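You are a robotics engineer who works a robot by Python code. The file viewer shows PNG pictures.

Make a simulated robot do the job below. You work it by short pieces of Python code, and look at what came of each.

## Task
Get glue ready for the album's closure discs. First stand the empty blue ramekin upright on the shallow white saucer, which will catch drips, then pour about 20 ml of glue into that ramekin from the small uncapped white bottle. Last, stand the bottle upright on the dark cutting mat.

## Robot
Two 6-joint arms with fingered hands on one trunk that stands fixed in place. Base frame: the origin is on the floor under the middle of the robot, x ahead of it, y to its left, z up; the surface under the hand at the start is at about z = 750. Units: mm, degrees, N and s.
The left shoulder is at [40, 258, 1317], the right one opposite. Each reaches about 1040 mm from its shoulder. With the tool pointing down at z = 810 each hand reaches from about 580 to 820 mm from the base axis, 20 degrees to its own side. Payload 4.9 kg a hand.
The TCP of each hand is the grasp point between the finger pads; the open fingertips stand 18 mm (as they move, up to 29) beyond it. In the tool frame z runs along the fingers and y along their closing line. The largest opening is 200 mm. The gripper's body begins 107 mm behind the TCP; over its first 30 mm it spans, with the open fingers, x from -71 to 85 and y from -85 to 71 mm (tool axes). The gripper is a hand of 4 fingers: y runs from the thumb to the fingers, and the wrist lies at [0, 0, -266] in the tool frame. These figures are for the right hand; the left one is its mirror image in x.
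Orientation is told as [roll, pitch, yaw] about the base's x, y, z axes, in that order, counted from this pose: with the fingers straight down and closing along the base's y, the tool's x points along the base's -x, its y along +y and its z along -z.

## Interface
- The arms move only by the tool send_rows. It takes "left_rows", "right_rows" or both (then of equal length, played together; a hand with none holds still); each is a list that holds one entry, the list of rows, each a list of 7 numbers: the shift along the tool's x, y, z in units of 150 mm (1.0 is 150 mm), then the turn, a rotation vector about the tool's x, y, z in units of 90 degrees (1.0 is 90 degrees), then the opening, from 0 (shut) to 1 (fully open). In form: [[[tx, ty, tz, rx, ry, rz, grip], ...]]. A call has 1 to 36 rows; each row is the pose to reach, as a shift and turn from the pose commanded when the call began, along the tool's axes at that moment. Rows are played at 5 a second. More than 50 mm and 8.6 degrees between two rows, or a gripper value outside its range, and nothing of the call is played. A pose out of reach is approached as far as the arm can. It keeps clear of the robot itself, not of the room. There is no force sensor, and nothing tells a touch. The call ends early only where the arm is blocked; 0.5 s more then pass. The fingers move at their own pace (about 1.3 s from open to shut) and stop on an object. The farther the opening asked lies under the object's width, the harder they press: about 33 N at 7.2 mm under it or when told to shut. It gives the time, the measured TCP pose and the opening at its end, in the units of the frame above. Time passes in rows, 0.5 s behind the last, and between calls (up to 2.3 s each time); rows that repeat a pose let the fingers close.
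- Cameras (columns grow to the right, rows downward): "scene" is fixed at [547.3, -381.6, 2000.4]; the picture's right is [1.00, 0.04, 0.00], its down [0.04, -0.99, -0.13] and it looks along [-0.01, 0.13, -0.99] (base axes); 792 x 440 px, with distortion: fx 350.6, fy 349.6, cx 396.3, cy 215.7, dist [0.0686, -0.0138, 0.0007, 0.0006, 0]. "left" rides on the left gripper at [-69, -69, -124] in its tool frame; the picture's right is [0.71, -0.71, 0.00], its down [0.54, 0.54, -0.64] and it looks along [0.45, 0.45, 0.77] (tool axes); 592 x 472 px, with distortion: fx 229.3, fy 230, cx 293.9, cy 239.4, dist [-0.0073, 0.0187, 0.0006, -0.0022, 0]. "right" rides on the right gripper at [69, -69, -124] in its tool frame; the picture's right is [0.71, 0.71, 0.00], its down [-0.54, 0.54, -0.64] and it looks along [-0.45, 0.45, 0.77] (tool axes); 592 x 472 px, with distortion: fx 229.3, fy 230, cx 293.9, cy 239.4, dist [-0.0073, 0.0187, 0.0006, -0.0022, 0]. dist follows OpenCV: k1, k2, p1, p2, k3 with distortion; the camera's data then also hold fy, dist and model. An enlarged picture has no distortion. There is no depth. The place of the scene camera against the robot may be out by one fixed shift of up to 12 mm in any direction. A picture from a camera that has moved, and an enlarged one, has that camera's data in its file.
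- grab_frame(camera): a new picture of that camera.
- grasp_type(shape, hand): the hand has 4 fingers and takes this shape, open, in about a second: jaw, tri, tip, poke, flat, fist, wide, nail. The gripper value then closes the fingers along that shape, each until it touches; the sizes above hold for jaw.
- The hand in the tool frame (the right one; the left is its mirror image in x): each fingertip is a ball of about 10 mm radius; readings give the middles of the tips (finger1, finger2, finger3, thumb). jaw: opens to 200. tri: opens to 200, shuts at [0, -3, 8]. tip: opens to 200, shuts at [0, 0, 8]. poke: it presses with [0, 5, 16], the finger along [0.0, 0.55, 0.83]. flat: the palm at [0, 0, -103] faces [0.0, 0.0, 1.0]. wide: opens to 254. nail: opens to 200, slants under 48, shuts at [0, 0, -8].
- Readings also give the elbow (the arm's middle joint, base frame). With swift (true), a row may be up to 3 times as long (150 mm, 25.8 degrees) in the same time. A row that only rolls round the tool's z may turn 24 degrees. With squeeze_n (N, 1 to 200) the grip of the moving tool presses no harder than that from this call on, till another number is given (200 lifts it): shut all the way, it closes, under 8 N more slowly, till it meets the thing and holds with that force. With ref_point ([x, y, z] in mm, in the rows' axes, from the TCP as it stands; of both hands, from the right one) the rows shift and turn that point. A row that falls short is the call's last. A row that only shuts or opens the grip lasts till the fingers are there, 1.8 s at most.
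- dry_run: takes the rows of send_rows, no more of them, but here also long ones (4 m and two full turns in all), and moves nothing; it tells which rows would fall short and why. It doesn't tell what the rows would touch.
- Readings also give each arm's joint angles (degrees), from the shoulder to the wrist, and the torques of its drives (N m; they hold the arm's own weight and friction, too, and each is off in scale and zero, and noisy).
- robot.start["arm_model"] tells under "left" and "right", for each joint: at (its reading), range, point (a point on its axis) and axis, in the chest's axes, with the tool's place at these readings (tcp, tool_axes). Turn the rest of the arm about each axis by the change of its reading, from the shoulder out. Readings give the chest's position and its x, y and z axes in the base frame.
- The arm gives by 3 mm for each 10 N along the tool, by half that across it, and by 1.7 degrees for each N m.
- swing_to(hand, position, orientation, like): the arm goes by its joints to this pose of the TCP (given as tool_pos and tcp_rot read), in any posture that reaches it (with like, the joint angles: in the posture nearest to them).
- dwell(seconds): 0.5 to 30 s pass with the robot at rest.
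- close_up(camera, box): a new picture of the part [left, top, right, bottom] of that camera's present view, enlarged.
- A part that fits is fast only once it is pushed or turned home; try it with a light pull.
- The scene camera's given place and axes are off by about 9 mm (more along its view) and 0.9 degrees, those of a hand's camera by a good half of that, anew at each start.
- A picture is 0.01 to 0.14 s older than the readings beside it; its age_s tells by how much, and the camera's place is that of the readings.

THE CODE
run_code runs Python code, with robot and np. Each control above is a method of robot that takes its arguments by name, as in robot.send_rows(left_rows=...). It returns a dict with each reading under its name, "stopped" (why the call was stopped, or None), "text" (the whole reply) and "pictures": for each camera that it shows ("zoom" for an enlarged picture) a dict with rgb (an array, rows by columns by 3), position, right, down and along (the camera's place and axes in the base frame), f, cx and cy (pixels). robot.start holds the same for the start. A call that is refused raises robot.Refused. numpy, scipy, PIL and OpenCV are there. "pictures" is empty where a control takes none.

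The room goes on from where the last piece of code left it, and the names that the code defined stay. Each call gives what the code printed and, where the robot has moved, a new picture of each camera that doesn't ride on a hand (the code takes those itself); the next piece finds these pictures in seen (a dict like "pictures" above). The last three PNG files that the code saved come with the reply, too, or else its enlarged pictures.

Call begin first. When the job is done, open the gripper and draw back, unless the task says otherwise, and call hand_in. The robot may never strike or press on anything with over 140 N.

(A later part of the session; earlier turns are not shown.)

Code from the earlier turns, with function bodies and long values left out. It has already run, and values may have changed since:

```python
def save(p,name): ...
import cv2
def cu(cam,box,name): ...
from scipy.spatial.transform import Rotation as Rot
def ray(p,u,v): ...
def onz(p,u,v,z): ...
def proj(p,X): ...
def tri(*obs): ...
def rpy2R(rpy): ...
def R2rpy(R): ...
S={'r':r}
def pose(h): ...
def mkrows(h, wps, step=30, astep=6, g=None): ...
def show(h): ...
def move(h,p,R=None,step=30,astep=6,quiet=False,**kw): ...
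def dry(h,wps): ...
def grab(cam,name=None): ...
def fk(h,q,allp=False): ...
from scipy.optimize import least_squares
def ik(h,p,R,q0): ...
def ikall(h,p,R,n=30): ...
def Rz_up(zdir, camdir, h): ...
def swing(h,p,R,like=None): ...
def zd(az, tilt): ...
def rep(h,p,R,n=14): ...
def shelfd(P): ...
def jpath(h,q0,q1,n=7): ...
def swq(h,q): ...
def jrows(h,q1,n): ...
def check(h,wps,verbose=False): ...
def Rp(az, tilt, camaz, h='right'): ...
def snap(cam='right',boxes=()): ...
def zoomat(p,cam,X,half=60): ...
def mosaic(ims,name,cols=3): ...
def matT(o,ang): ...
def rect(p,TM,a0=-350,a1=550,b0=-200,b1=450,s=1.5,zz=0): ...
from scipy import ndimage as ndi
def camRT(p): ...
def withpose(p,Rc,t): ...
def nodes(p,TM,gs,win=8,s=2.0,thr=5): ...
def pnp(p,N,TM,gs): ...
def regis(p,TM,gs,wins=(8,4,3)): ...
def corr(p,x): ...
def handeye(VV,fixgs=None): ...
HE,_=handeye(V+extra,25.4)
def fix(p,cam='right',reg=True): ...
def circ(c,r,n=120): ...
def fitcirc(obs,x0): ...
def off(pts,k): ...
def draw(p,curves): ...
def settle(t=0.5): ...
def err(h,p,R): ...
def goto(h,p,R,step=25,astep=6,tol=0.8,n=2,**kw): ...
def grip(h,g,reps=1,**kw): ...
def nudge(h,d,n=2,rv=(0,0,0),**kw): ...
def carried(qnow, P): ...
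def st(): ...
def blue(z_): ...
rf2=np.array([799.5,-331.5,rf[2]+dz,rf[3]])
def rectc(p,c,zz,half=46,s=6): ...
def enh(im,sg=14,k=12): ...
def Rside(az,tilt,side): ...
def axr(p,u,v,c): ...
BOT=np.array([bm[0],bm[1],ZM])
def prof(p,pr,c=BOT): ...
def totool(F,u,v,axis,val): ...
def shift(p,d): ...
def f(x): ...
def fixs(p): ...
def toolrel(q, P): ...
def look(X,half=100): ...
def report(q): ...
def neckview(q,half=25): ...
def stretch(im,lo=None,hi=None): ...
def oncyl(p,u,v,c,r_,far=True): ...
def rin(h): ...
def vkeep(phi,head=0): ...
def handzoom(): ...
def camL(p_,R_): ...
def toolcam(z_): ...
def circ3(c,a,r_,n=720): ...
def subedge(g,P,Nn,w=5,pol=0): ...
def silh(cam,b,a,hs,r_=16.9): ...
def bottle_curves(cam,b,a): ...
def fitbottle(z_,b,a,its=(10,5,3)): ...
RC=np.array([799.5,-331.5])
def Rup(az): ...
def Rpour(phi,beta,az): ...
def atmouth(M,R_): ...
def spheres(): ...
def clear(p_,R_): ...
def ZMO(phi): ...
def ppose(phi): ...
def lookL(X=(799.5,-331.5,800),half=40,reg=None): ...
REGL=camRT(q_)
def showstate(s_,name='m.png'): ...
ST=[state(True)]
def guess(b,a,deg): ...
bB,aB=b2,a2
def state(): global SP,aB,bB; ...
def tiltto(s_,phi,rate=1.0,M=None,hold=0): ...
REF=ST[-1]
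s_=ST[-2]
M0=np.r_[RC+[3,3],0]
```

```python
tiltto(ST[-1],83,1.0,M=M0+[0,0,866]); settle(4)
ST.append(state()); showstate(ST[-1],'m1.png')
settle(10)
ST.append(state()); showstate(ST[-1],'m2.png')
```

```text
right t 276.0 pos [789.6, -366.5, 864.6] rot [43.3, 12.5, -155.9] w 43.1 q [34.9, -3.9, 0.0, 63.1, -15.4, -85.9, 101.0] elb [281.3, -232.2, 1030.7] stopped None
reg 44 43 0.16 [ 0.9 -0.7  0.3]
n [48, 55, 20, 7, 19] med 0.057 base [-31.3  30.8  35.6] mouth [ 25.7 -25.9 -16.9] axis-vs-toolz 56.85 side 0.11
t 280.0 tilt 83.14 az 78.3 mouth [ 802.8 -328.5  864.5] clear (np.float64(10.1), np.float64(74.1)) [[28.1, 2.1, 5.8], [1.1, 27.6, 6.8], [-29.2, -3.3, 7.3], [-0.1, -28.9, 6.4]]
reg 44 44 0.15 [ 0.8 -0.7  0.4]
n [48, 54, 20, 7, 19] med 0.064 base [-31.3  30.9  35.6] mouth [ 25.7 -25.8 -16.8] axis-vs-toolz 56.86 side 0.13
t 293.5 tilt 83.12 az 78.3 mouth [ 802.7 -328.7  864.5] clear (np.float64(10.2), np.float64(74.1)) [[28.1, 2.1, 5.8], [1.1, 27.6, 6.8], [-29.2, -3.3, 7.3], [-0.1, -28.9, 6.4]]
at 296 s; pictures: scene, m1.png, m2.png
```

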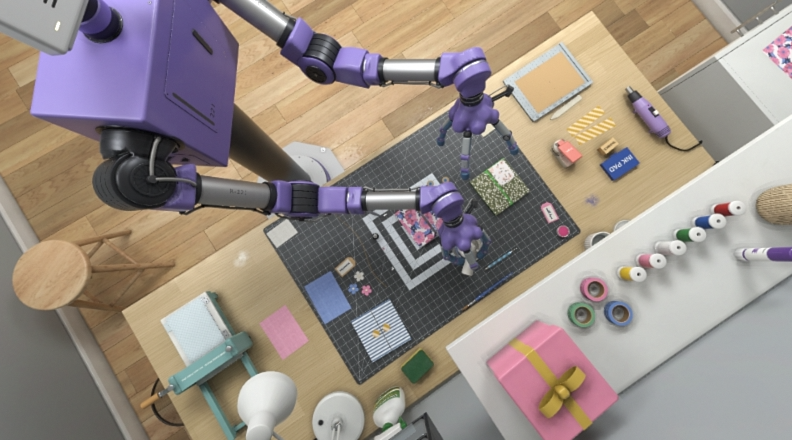

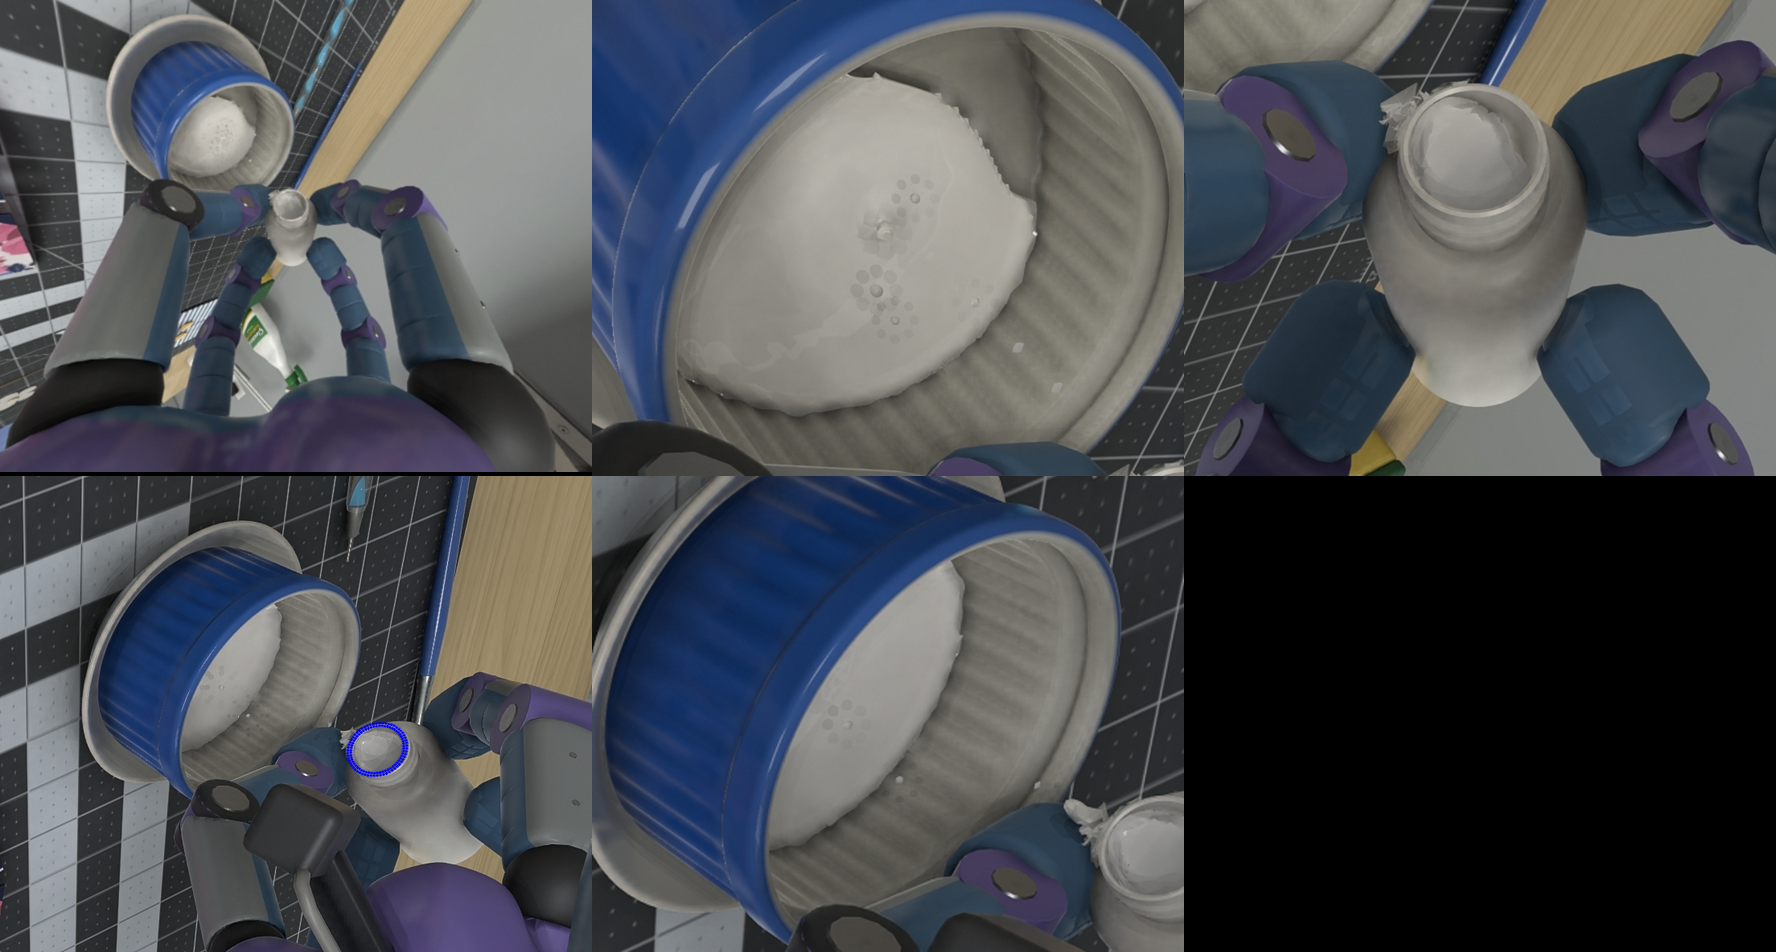

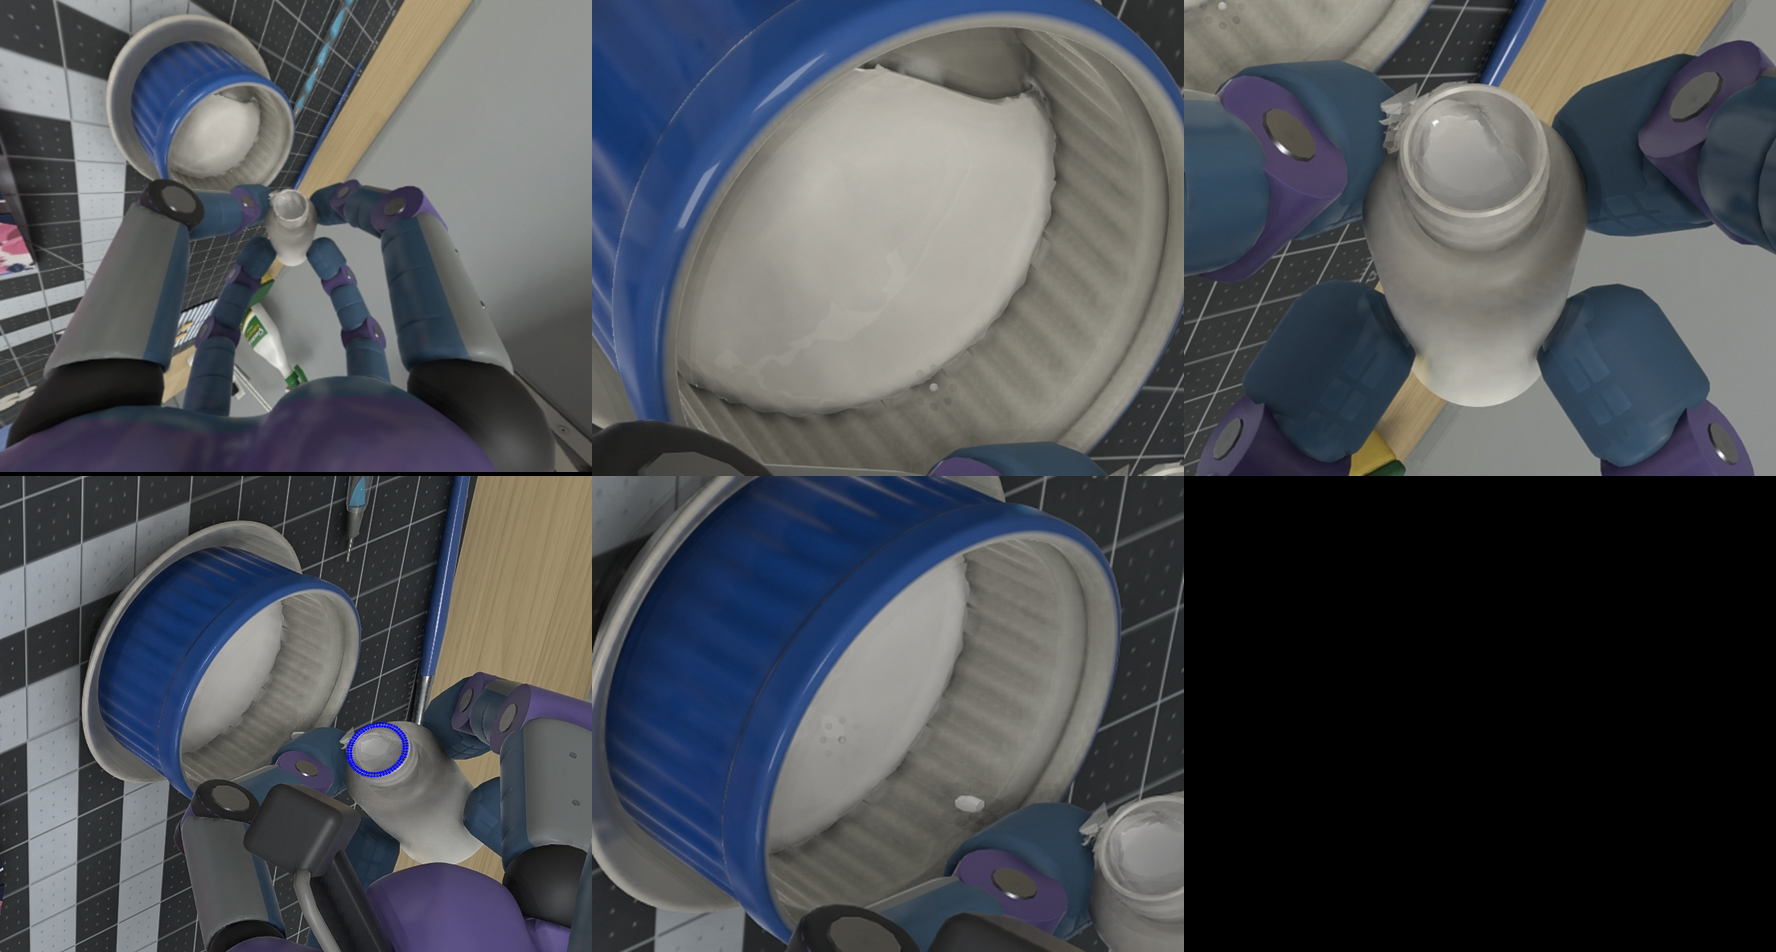

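```python
tiltto(ST[-1],62,2.0,M=M0+[0,0,884]); settle(4)
ST.append(state()); showstate(ST[-1],'m1.png')
```

```text
right t 300.6 pos [791.5, -365.7, 871.1] rot [24.7, 23.9, -162.0] w 43.1 q [33.1, 3.4, 0.0, 71.4, 12.7, -89.2, 102.5] elb [271.5, -280.5, 1024.9] stopped None
reg 67 65 0.13 [ 0.7 -0.1 -0.1]
n [57, 55, 20, 14, 20] med 0.047 base [-31.3  30.9  35.8] mouth [ 25.5 -25.7 -16.9] axis-vs-toolz 56.66 side 0.12
t 304.6 tilt 61.99 az 78.3 mouth [ 802.8 -328.7  884.3] clear (np.float64(19.5), np.float64(71.8)) [[28.1, 2.1, 5.8], [1.7, 28.2, 6.8], [-29.2, -3.3, 7.3], [-0.1, -28.9, 6.4]]
at 305 s; pictures: scene, m1.png
```

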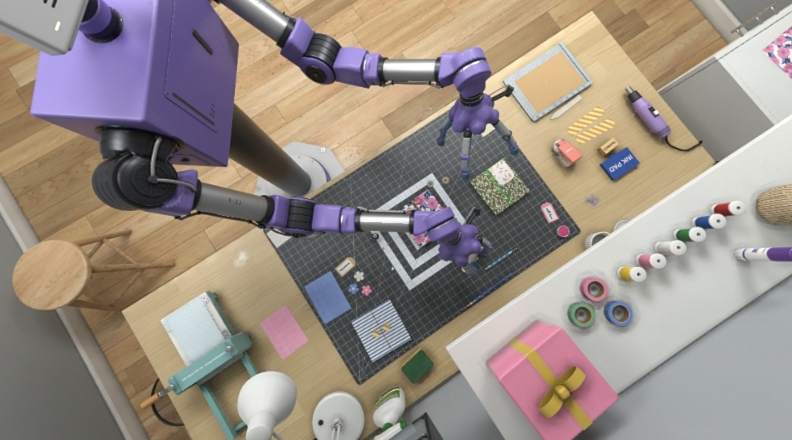

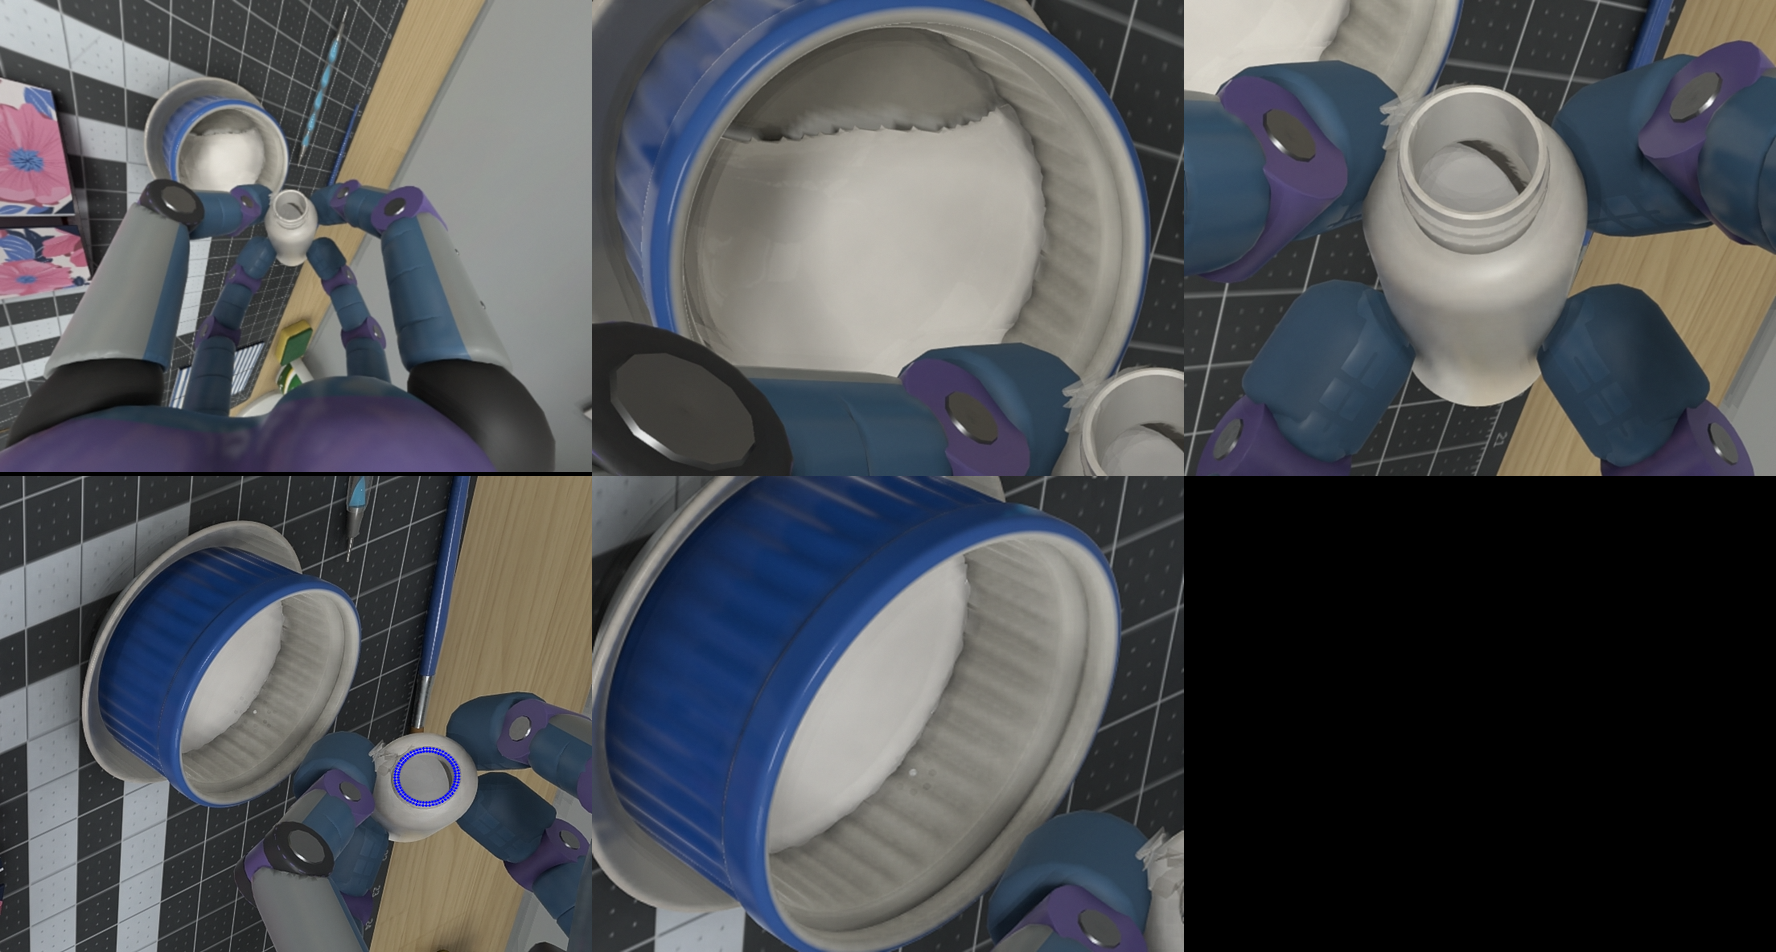

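```python
def tiltpath(s_,phis,zs,ax=None,rate=2.5):
    a=s_['a']
    if ax is None: ax=np.cross([0,0,1.],a); ax/=np.linalg.norm(ax)
    Mc=s_['b']+96*a; ph0=np.degrees(np.arctan2(a@np.cross(ax,[0,0,1.]),a[2])); rows=[]; Mp,pp=Mc,ph0
    for ph,zm in zip(phis,zs):
        Mt=M0+[0,0,zm]; n=int(max(1,np.ceil(abs(ph-pp)/rate),np.ceil(np.linalg.norm(Mt-Mp)/8)))
        for i in range(1,n+1):
            d=pp+(ph-pp)*i/n-ph0; Ri=Rot.from_rotvec(ax*np.radians(d)).as_matrix(); pi=Mp+(Mt-Mp)*i/n+Ri@(s_['pt']-Mc); Rt=s_['Rt']
            c=clear(pi,Ri@Rt); assert c[0]>7,(ph,c)
            rows.append([*map(float,Rt.T@(pi-s_['pt'])/150),*map(float,Rt.T@ax*d/90),0.0])
        Mp,pp=Mt,ph
    S['r']=robot.send_rows(right_rows=[rows]); show('right'); return ax
AXP=tiltpath(ST[-1],[40,20,0],[912,934,944]); settle(5)
ST.append(state())
def neck():
    z_=robot.close_up(camera='right',box=[268,188,314,225])['pictures']['zoom']; return toolcam(z_)
nk=neck()
def drawlev(cam,levels): return draw(cam,[(circ3(bB+aB*h_,aB,15.9,90),col) for h_,col in levels]+[(circ3(bB+aB*96,aB,8.3,60),(0,0,255))])
mosaic([nk,drawlev(nk,[(60,(255,0,0)),(50,(255,255,0)),(40,(0,255,0))]),ST[-1]['l']['zooms'][1]],'m.png',3)
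```

```text
right t 310.1 pos [796.9, -331.3, 905.8] rot [-47.2, 36.1, 158.0] w 42.0 q [28.7, 22.7, 0.0, 67.2, 85.0, -72.0, 97.7] elb [234.1, -402.3, 1029.6] stopped None
reg 152 152 0.16 [ 1.2 -2.1  0.6]
n [57, 55, 7, 3, 17] med 0.027 base [-30.7  30.8  36.5] mouth [ 25.1 -24.9 -18.2] axis-vs-toolz 55.23 side 0.03
t 315.1 tilt 1.58 az -135.5 mouth [ 801.7 -330.   944.6] clear (np.float64(32.2), np.float64(96.2)) [[27.4, 2.1, 6.4], [1.7, 28.2, 6.8], [-29.2, -3.3, 7.3], [0.1, -27.5, 7.0]]
at 315 s; pictures: scene, m.png
```

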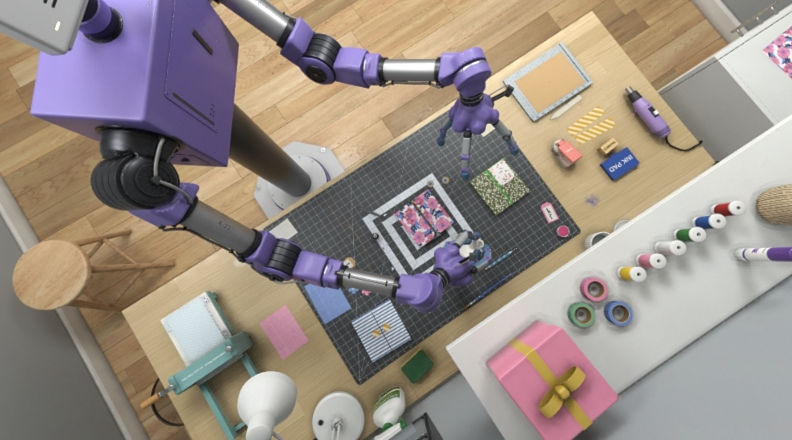

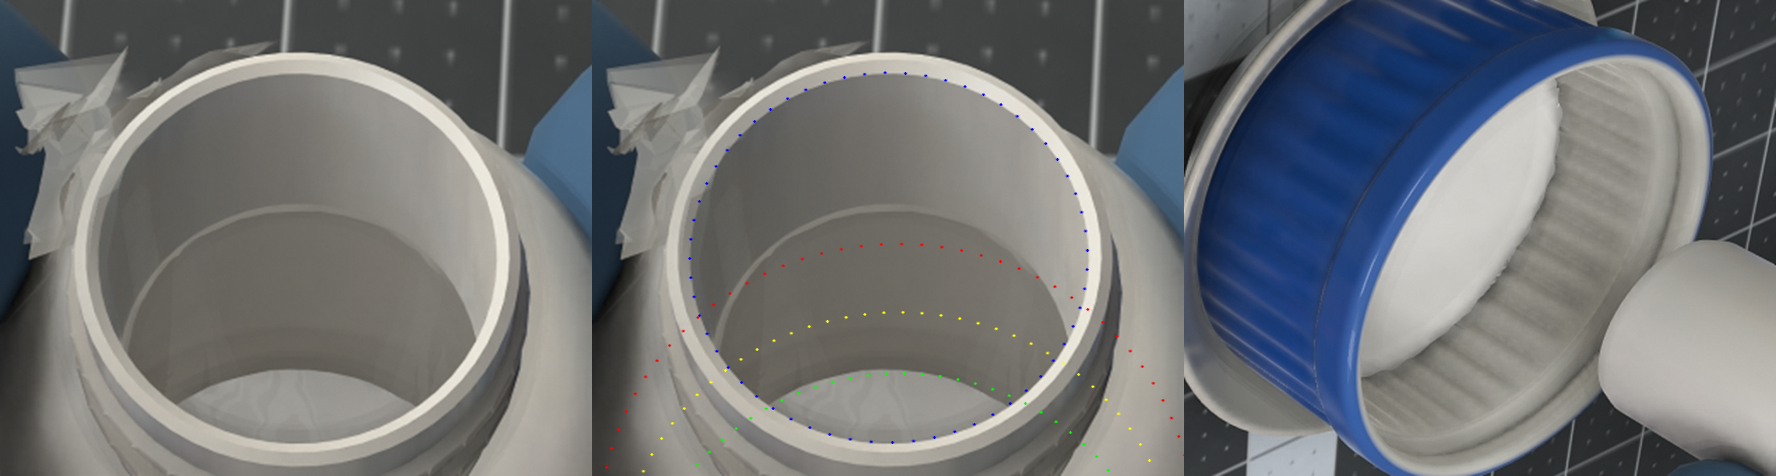

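```python
def level(cam,pts,b,a,r_=15.9):
    out=[]
    for u,v in pts:
        o,d=ray(cam,u,v); o2=o-b; op=o2-a*(o2@a); dp=d-a*(d@a); A=dp@dp; B=2*op@dp; C=op@op-r_*r_; t=(-B+np.sqrt(B*B-4*A*C))/(2*A); out.append(round(float((o2+t*d)@a),1))
    return out
def edgerow(cam,u=295,v0=300,v1=435):
    g=cam['rgb'][:,u-10:u+10].astype(float).mean((1,2)); d=ndi.gaussian_filter1d(g,1.5,order=1); return v0+d[v0:v1].argmax()
v=edgerow(nk); print(v,level(nk,[(295,v),(178,403),(418,405)],bB,aB))
for k in range(3):
    settle(15); nk=neck(); v=edgerow(nk); print(S['r']['clock'],v,level(nk,[(295,v)],bB,aB))
ST.append(state())
zl_=ST[-1]['l']['zooms'][1]; zr_=REF['l']['zooms'][1]
cs=[(circ([*rf2[:2],rf2[2]+h_],38.5,160),col) for h_,col in [(0,(255,0,0)),(4,(0,255,0)),(8,(0,0,255))]]
crop=lambda im: cv2.resize(im[50:400,150:420],None,fx=2.2,fy=2.2,interpolation=cv2.INTER_CUBIC)
mosaic([crop(draw(zr_,cs)),crop(draw(zl_,cs)),crop(zl_['rgb'])],'m.png',3)
save(nk,'n.png')
```

```text
369 [40.7, 40.5, 38.4]
330.1 369 [40.7]
345.1 369 [40.7]
360.1 369 [40.7]
reg 151 151 0.15 [ 1.2 -2.1  0.6]
n [57, 55, 8, 3, 17] med 0.028 base [-30.6  30.8  36.6] mouth [ 25.1 -24.9 -18.2] axis-vs-toolz 55.19 side 0.02
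t 360.1 tilt 1.61 az -135.9 mouth [ 801.7 -330.   944.6] clear (np.float64(32.2), np.float64(96.2)) [[27.4, 2.1, 6.4], [1.7, 28.2, 6.8], [-29.2, -3.3, 7.3], [0.1, -27.5, 7.0]]
at 360 s; pictures: scene, m.png, n.png
```

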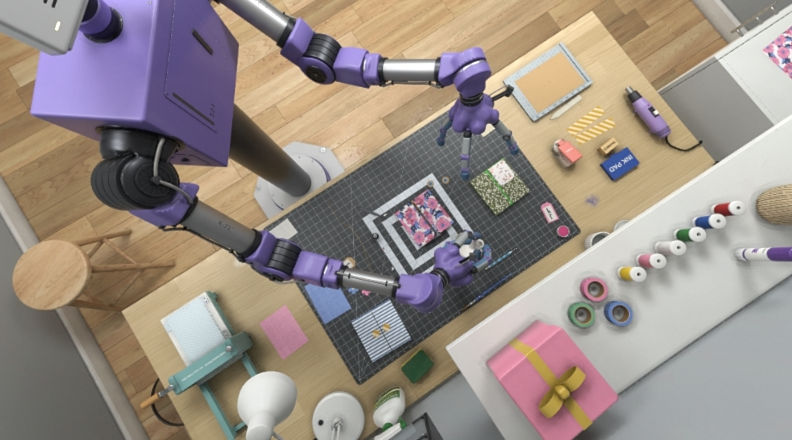

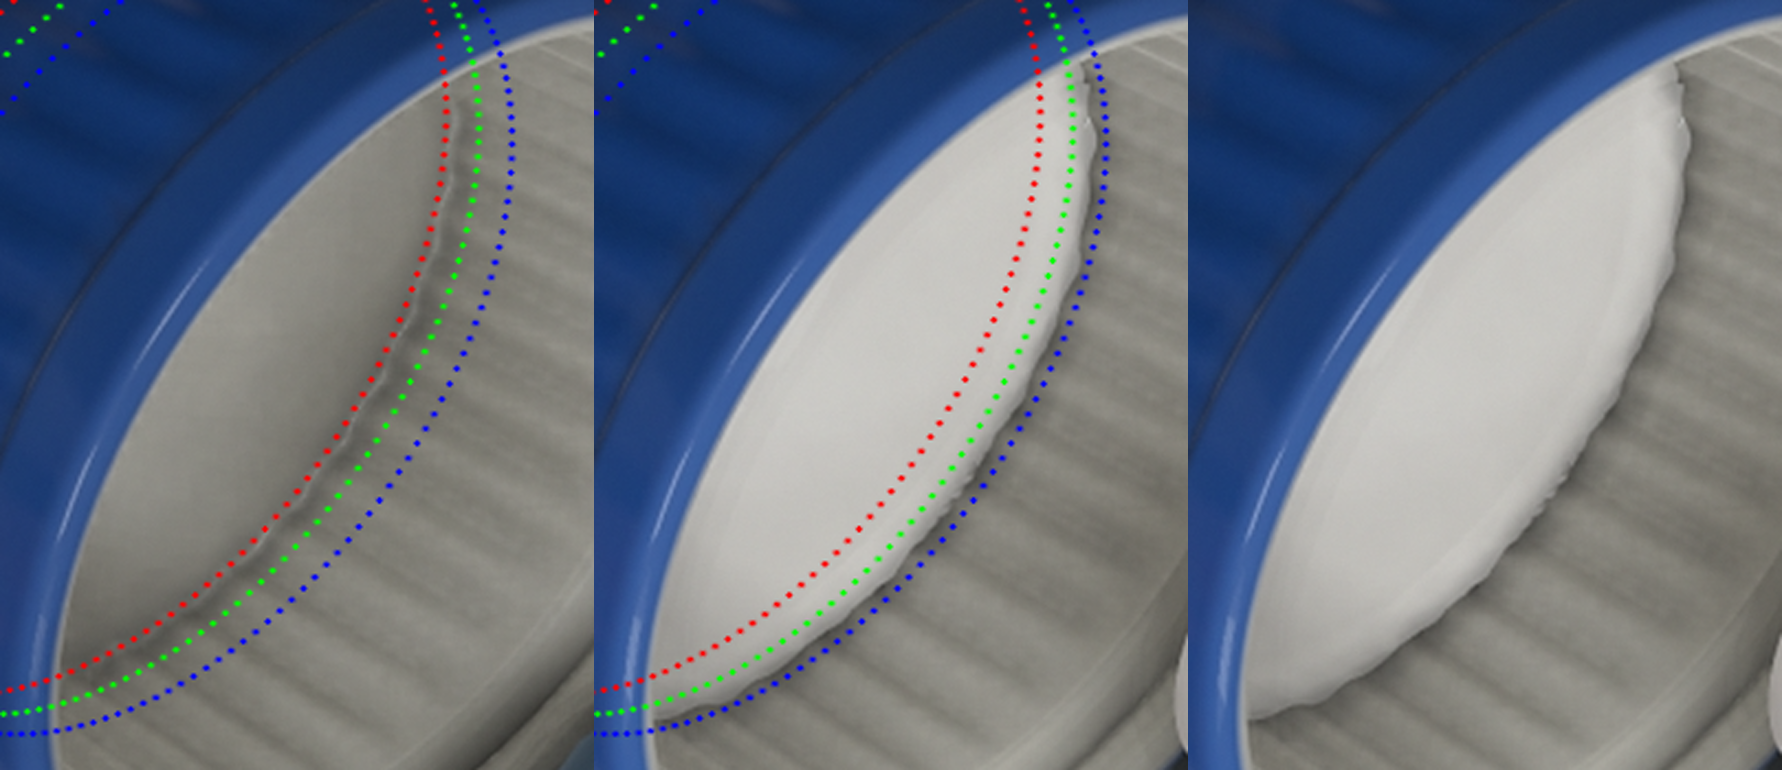

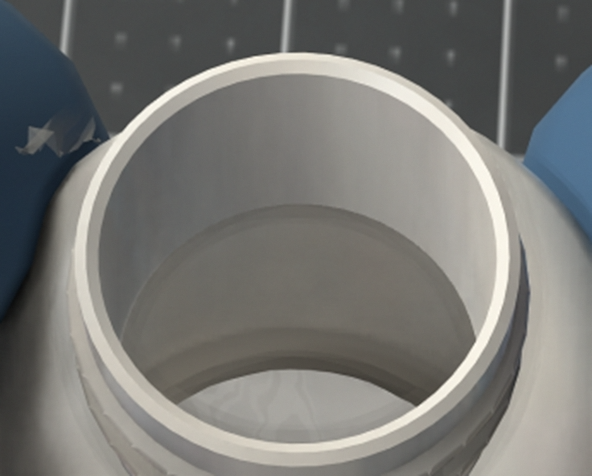

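```python
print('neck bottom check',level(nk,[(295,204)],bB,aB,8.3))
p0,R_=pose('right'); tgt=p0+[-105,-75,-5]
print(check('right',[(tgt,R_)],True))
move('right',tgt,R_,step=10); settle(2)
pr_=grab('right'); pr_['zooms']=[]; zoomat(corr(pr_,HE),'right',np.r_[RC,795],62); pr_['zooms'].append(robot.close_up(camera='right',box=[222,170,362,282])['pictures']['zoom'])
qr=fix(pr_); bB,aB=fitbottle(pr_['zooms'][1],bB,aB,(10,5,3)); SP=spheres(); _,pt,Rt=toolrel(qr,BOT); print('axis',Rt@aB*57.3)
nk=neck(); v=edgerow(nk); print(v,level(nk,[(295,v)],bB,aB))
sz=fixs(robot.close_up(camera='scene',box=[436,229,500,265])['pictures']['zoom'])
mosaic([qr['zooms'][0],pr_['zooms'][1],nk,sz],'m.png',2)
```

```text
neck bottom check [82.4]
  q [ 10.6  39.3   0.   82.7 100.8 -66.5  97.3] err 0.0 margin 51 jump 6 el [ 125.5 -494.5 1038.7] wr [ 521.1 -547.  1047.6]
True
right t 363.1 pos [693.1, -406.8, 899.1] rot [-47.0, 36.0, 158.1] w 42.0 q [10.6, 39.2, 0.0, 82.3, 100.8, -66.2, 96.6] elb [126.5, -492.4, 1037.6] stopped None
reg 211 209 0.17 [ 0.3 -1.6  1.1]
n [58, 55, 18, 17, 14] med 0.069 base [-31.5  30.4  36.9] mouth [ 24.9 -24.6 -18. ] axis-vs-toolz 55.17 side 0.54
axis [-0.7 -1.4 57.3]
370 [40.8]
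at 365 s; pictures: scene, m.png
```

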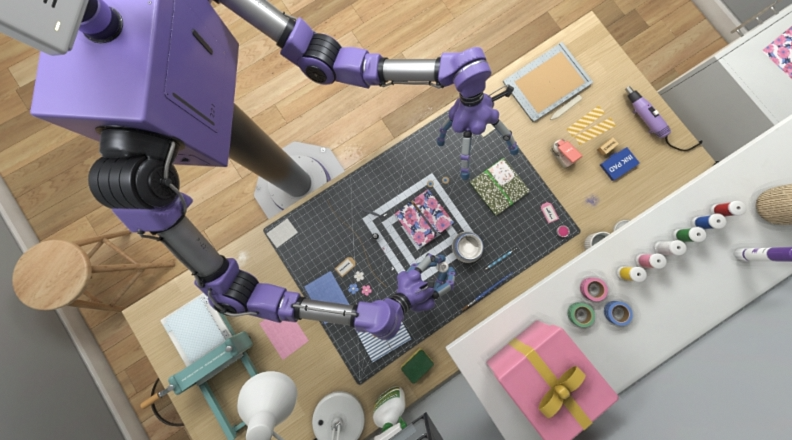

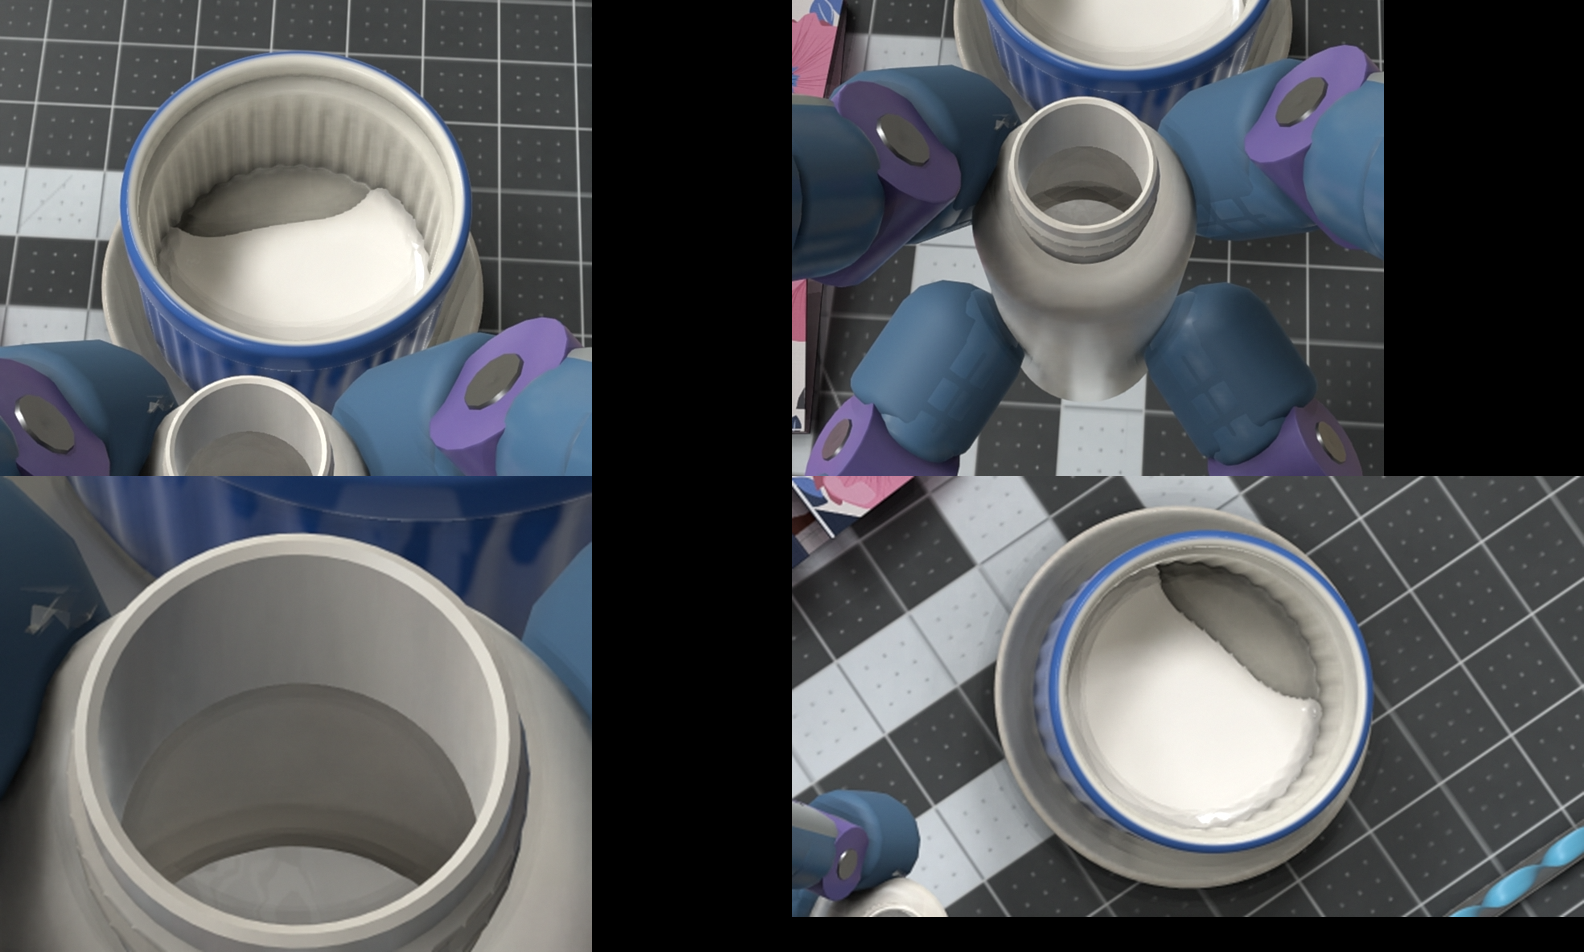

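```python
ims=[]
for h_ in [2,5]:
    A=rectc(sz,rf2,rf2[2]+h_,46,4).astype(float).mean(2); B=rectc(qr['zooms'][0],rf2,rf2[2]+h_,46,4).astype(float).mean(2); ims.append(np.dstack([A,B,B]).astype(np.uint8))
A=rectc(sz,rf2,rf2[2]+3,46,4).astype(float).mean(2); yy,xx=np.mgrid[:A.shape[0],:A.shape[1]]; rad=np.hypot(xx-184,yy-184)/4
dry_=(A<165)&(rad<38.3)&((xx-184)-(yy-184)>30); print('uncovered mm2',dry_.sum()/16,'floor',np.pi*38.3**2); ims.append(np.dstack([A,A*(~dry_),A]).astype(np.uint8))
mosaic(ims,'m.png',3)
Ru=Rup(40)
def atbase(B,R_): return np.array(B,float)-R_@bB
wps=[(atbase([600,-230,845],Ru),Ru),(atbase([535,-112,820],Ru),Ru),(atbase([523.3,-99.4,790],Ru),Ru)]
if check('right',wps+[(atbase([523.3,-99.4,750],Ru),Ru)],True):
    rows=mkrows('right',wps,step=12,astep=2); print(len(rows)); S['r']=robot.send_rows(right_rows=[rows[:36]]); settle(1); show('right')
def bstate():
    global bB,aB,SP
    pr_=handzoom(); q=fix(pr_); bB,aB=fitbottle(pr_['zooms'][0],bB,aB,(10,5,3)); SP=spheres(); _,pt,Rt=toolrel(q,BOT)
    print('  base',pt+Rt@bB,'lean deg',(Rt@aB*57.3)[:2],'tq',S['r']['right_joint torques']); return q,pt,Rt
q,pt,Rt=bstate(); mosaic([q,q['zooms'][0]],'m2.png',2)
```

```text
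uncovered mm2 1231.1875 floor 4608.370847624331
  q [ -5.6  27.4   0.  112.4  75.3 -66.3 117.5] err 0.0 margin 32 jump 9 el [  40.2 -429.8  983.5] wr [ 429.1 -373.8 1053.8]
  q [-15.3  -0.7   0.  121.7  56.7 -75.4 111.7] err 0.0 margin 22 jump 11 el [ -26.8 -253.7  947.9] wr [ 364.1 -255.8 1028.8]
  q [-18.   -4.1   0.  119.4  54.8 -71.8 105.5] err 0.0 margin 19 jump 3 el [ -43.9 -231.2  952.4] wr [ 352.4 -243.2  998.8]
  q [-18.4  -3.5   0.  114.   55.4 -65.8  99.8] err 0.0 margin 19 jump 3 el [ -46.6 -235.1  952.7] wr [ 352.4 -243.2  958.8]
32
right t 372.9 pos [518.8, -104.3, 847.3] rot [-45.3, 36.3, 160.2] w 41.3 q [-18.1, -3.7, 0.0, 119.5, 55.2, -71.3, 105.4] elb [-44.0, -232.9, 951.5] stopped None
reg 125 124 0.15 [ 0.8 -1.4 -0. ]
n [6, 4, 2, 14, 19] med 0.113 base [-29.   26.7  35.3] mouth [ 26.  -26.  -23.2] axis-vs-toolz 52.43 side 0.97
  base [524.7 -99.5 795.8] lean deg [-2.2 -2.2] tq [8.18, -1.11, 1.32, 7.52, 1.06, 1.56, 0.27]
at 373 s; pictures: scene, m.png, m2.png
```

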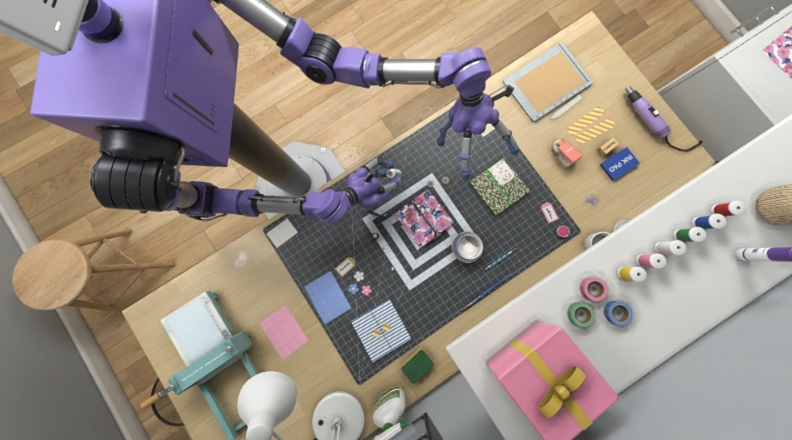

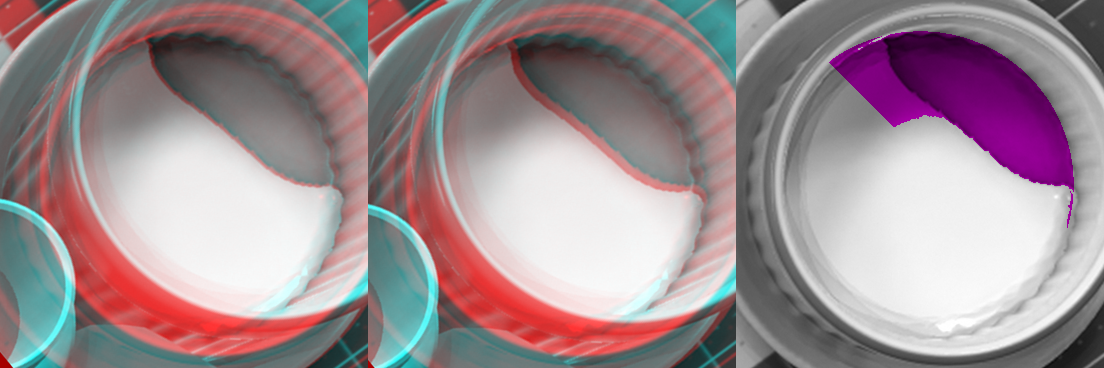

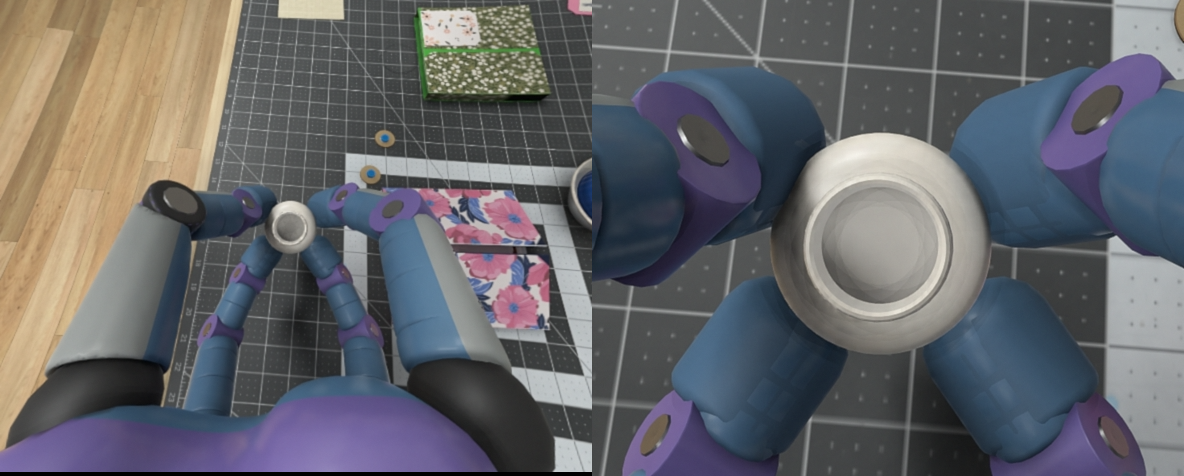

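```python
print(S['r']['right_fingertips'])
def fitaxial(z_,b,a,its=(14,6,3)):
    cam=toolcam(z_); g=cv2.GaussianBlur(z_['rgb'].astype(np.float32)[...,0],(0,0),0.8); e1=np.cross(a,[1,-1,0.]); e1/=np.linalg.norm(e1); e2=np.cross(a,e1); x=np.zeros(5)
    def unpack(x): 
        aa=a+e1*x[3]/50+e2*x[4]/50; aa/=np.linalg.norm(aa); return b+a*96+x[:3]-aa*96,aa
    for w in its:
        bb,aa=unpack(x); obs=[]
        for h_,r_,pol,ww in [(96,8.3,1,min(w,5)),(75,16.9,-1,w)]:
            P=proj(cam,circ3(bb+aa*h_,aa,r_,90)); Nn=P-P.mean(0); Nn/=np.linalg.norm(Nn,axis=1)[:,None]; obs.append((h_,r_,subedge(g,P,Nn,ww,pol)))
        def f(x):
            bb,aa=unpack(x); out=[]
            for h_,r_,pts in obs:
                for u,v in pts:
                    o,d=ray(cam,u,v); c=bb+aa*h_; P=o+d*((c-o)@aa)/(d@aa); out.append(np.linalg.norm(P-c)-r_)
            return np.array(out)
        s=least_squares(f,x,loss='soft_l1',f_scale=0.1); x=s.x
    bb,aa=unpack(x); print('n',[len(o[2]) for o in obs],'med',np.median(np.abs(s.fun)).round(3),'base',bb,'mouth',bb+96*aa,'axis-vs-toolz',np.degrees(np.arccos(-aa[2])).round(2)); return bb,aa
cam=toolcam(q['zooms'][0]); o,d=ray(cam,291,246); m=o+d*126; 
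bB,aB=fitaxial(q['zooms'][0],m+d*96,-d); SP=spheres()
bw,aw=pt+Rt@bB,Rt@aB; print(bw,aw*57.3)
pl=lookL(bw+aw*48,45,REGL); zl2=withpose(pl['zooms'][0],*REGL)
sz2=fixs(robot.close_up(camera='scene',box=[355,155,425,195])['pictures']['zoom'])
mosaic([draw(cam,bottle_curves(cam,bB,aB)[:3]),draw(zl2,bottle_curves(zl2,bw,aw)),pl,draw(sz2,bottle_curves(sz2,bw,aw))],'m.png',2)
```

```text
[[25.8, 2.7, 6.4], [0.3, 23.5, 4.6], [-23.8, -1.2, 5.3], [0.1, -27.5, 7.0]]
n [66, 78] med 0.083 base [-26.6  20.4  54.4] mouth [ 18.1 -17.3 -21.7] axis-vs-toolz 37.53
[537.6 -85.  790. ] [-12.  -13.2  54.4]
code50:17: RuntimeWarning: invalid value encountered in sqrt
  c=b+a*h_; v=cam['position']-c; v-=a*(v@a); D=np.linalg.norm(v); v/=D; w=np.cross(a,v); ca=r_/D; sa=np.sqrt(1-ca*ca)
at 373 s; pictures: m.png
```

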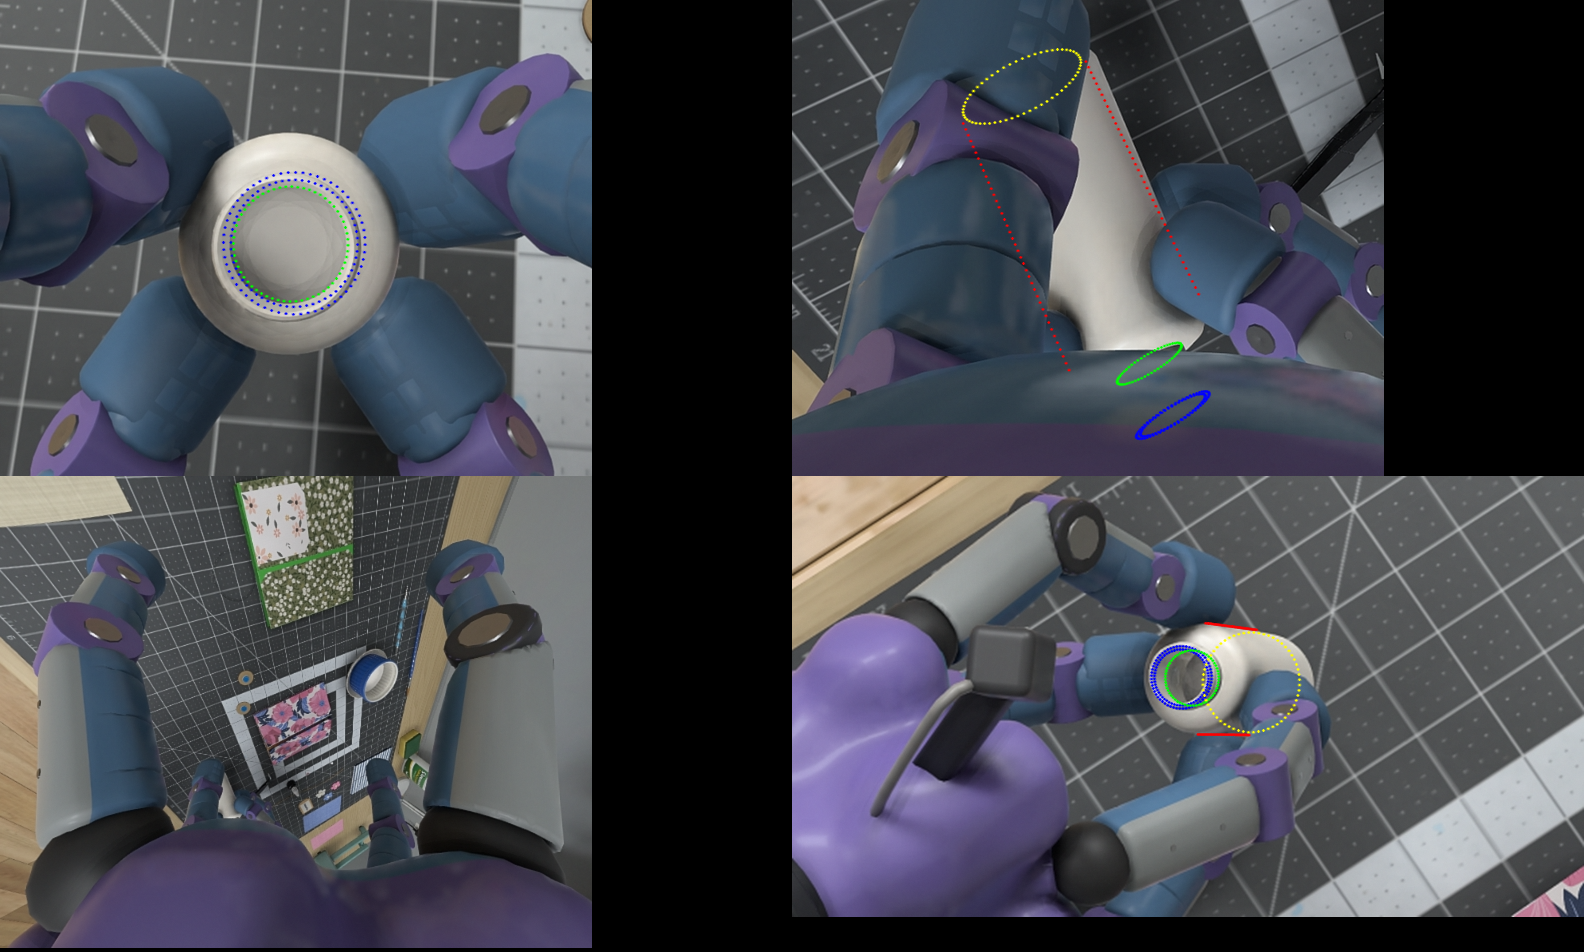

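```python
o,d1=ray(cam,288.5,246.5); o,d2=ray(cam,289,243.5); print(cam['f'])
m=o+d1*cam['f']*9.28/69.5; c75=o+d2*np.sqrt(((m-o)**2).sum()); c75=o+d2*(np.linalg.norm(m-o)+21); aB=(m-c75)/np.linalg.norm(m-c75); bB=m-96*aB; SP=spheres()
bw,aw=pt+Rt@bB,Rt@aB; print(bB,np.degrees(np.arccos(-aB[2])),bw,aw*57.3)
im0=draw(sz2,bottle_curves(sz2,bw,aw))
def upright(pt,Rt,base,step=5,astep=1.5):
    aw=Rt@aB; rv=np.cross(aw,[0,0,1.]); s_=np.linalg.norm(rv); rv=rv/max(s_,1e-9)*np.arcsin(s_); b0=pt+Rt@bB; base=np.array(base,float)
    n=int(max(1,np.ceil(np.degrees(np.linalg.norm(rv))/astep),np.ceil(np.linalg.norm(base-b0)/step))); rows=[]
    for i in range(1,n+1):
        Ri=Rot.from_rotvec(rv*i/n).as_matrix(); pi=b0+(base-b0)*i/n+Ri@(pt-b0)
        rows.append([*map(float,Rt.T@(pi-pt)/150),*map(float,Rt.T@rv*(i/n)/(np.pi/2)),0.0])
    return rows
rows=upright(pt,Rt,[523,-101,768]); t_=robot.dry_run(right_rows=[rows])['text']; print(len(rows),t_)
if t_.startswith('every'):
    S['r']=robot.send_rows(right_rows=[rows]); settle(1); show('right')
h6=handzoom(); q=fix(h6); _,pt,Rt=toolrel(q,BOT); print(S['r']['right_fingertips'])
sz2=fixs(robot.close_up(camera='scene',box=[355,155,425,195])['pictures']['zoom'])
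mosaic([im0,h6['zooms'][0],sz2],'m.png',2)
```

```text
968.6
[-24.5  22.2  57.6] 35.96527512478934 [541.5 -85.4 788.4] [-14.5 -12.6  54. ]
14 right hand would fall short: row 9, 10, 11, 12, 13, 14 (row 9: the arm would meet the robot's body; short by 3.0 mm and 3.0 degrees; no clear posture reaches the last pose from here; it does with the tool turned by [13.0, -2.0, 6.0] degrees about the base axes)
right fingertips at the last pose, as now bent (base frame): [[543.0, -109.0, 838.0], [520.0, -124.0, 820.0], [498.0, -98.0, 820.0], [520.0, -76.0, 839.0]]
reg 128 125 0.15 [ 0.8 -1.4 -0. ]
[[25.8, 2.7, 6.4], [0.3, 23.5, 4.6], [-23.8, -1.2, 5.3], [0.1, -27.5, 7.0]]
at 373 s; pictures: scene, m.png
```

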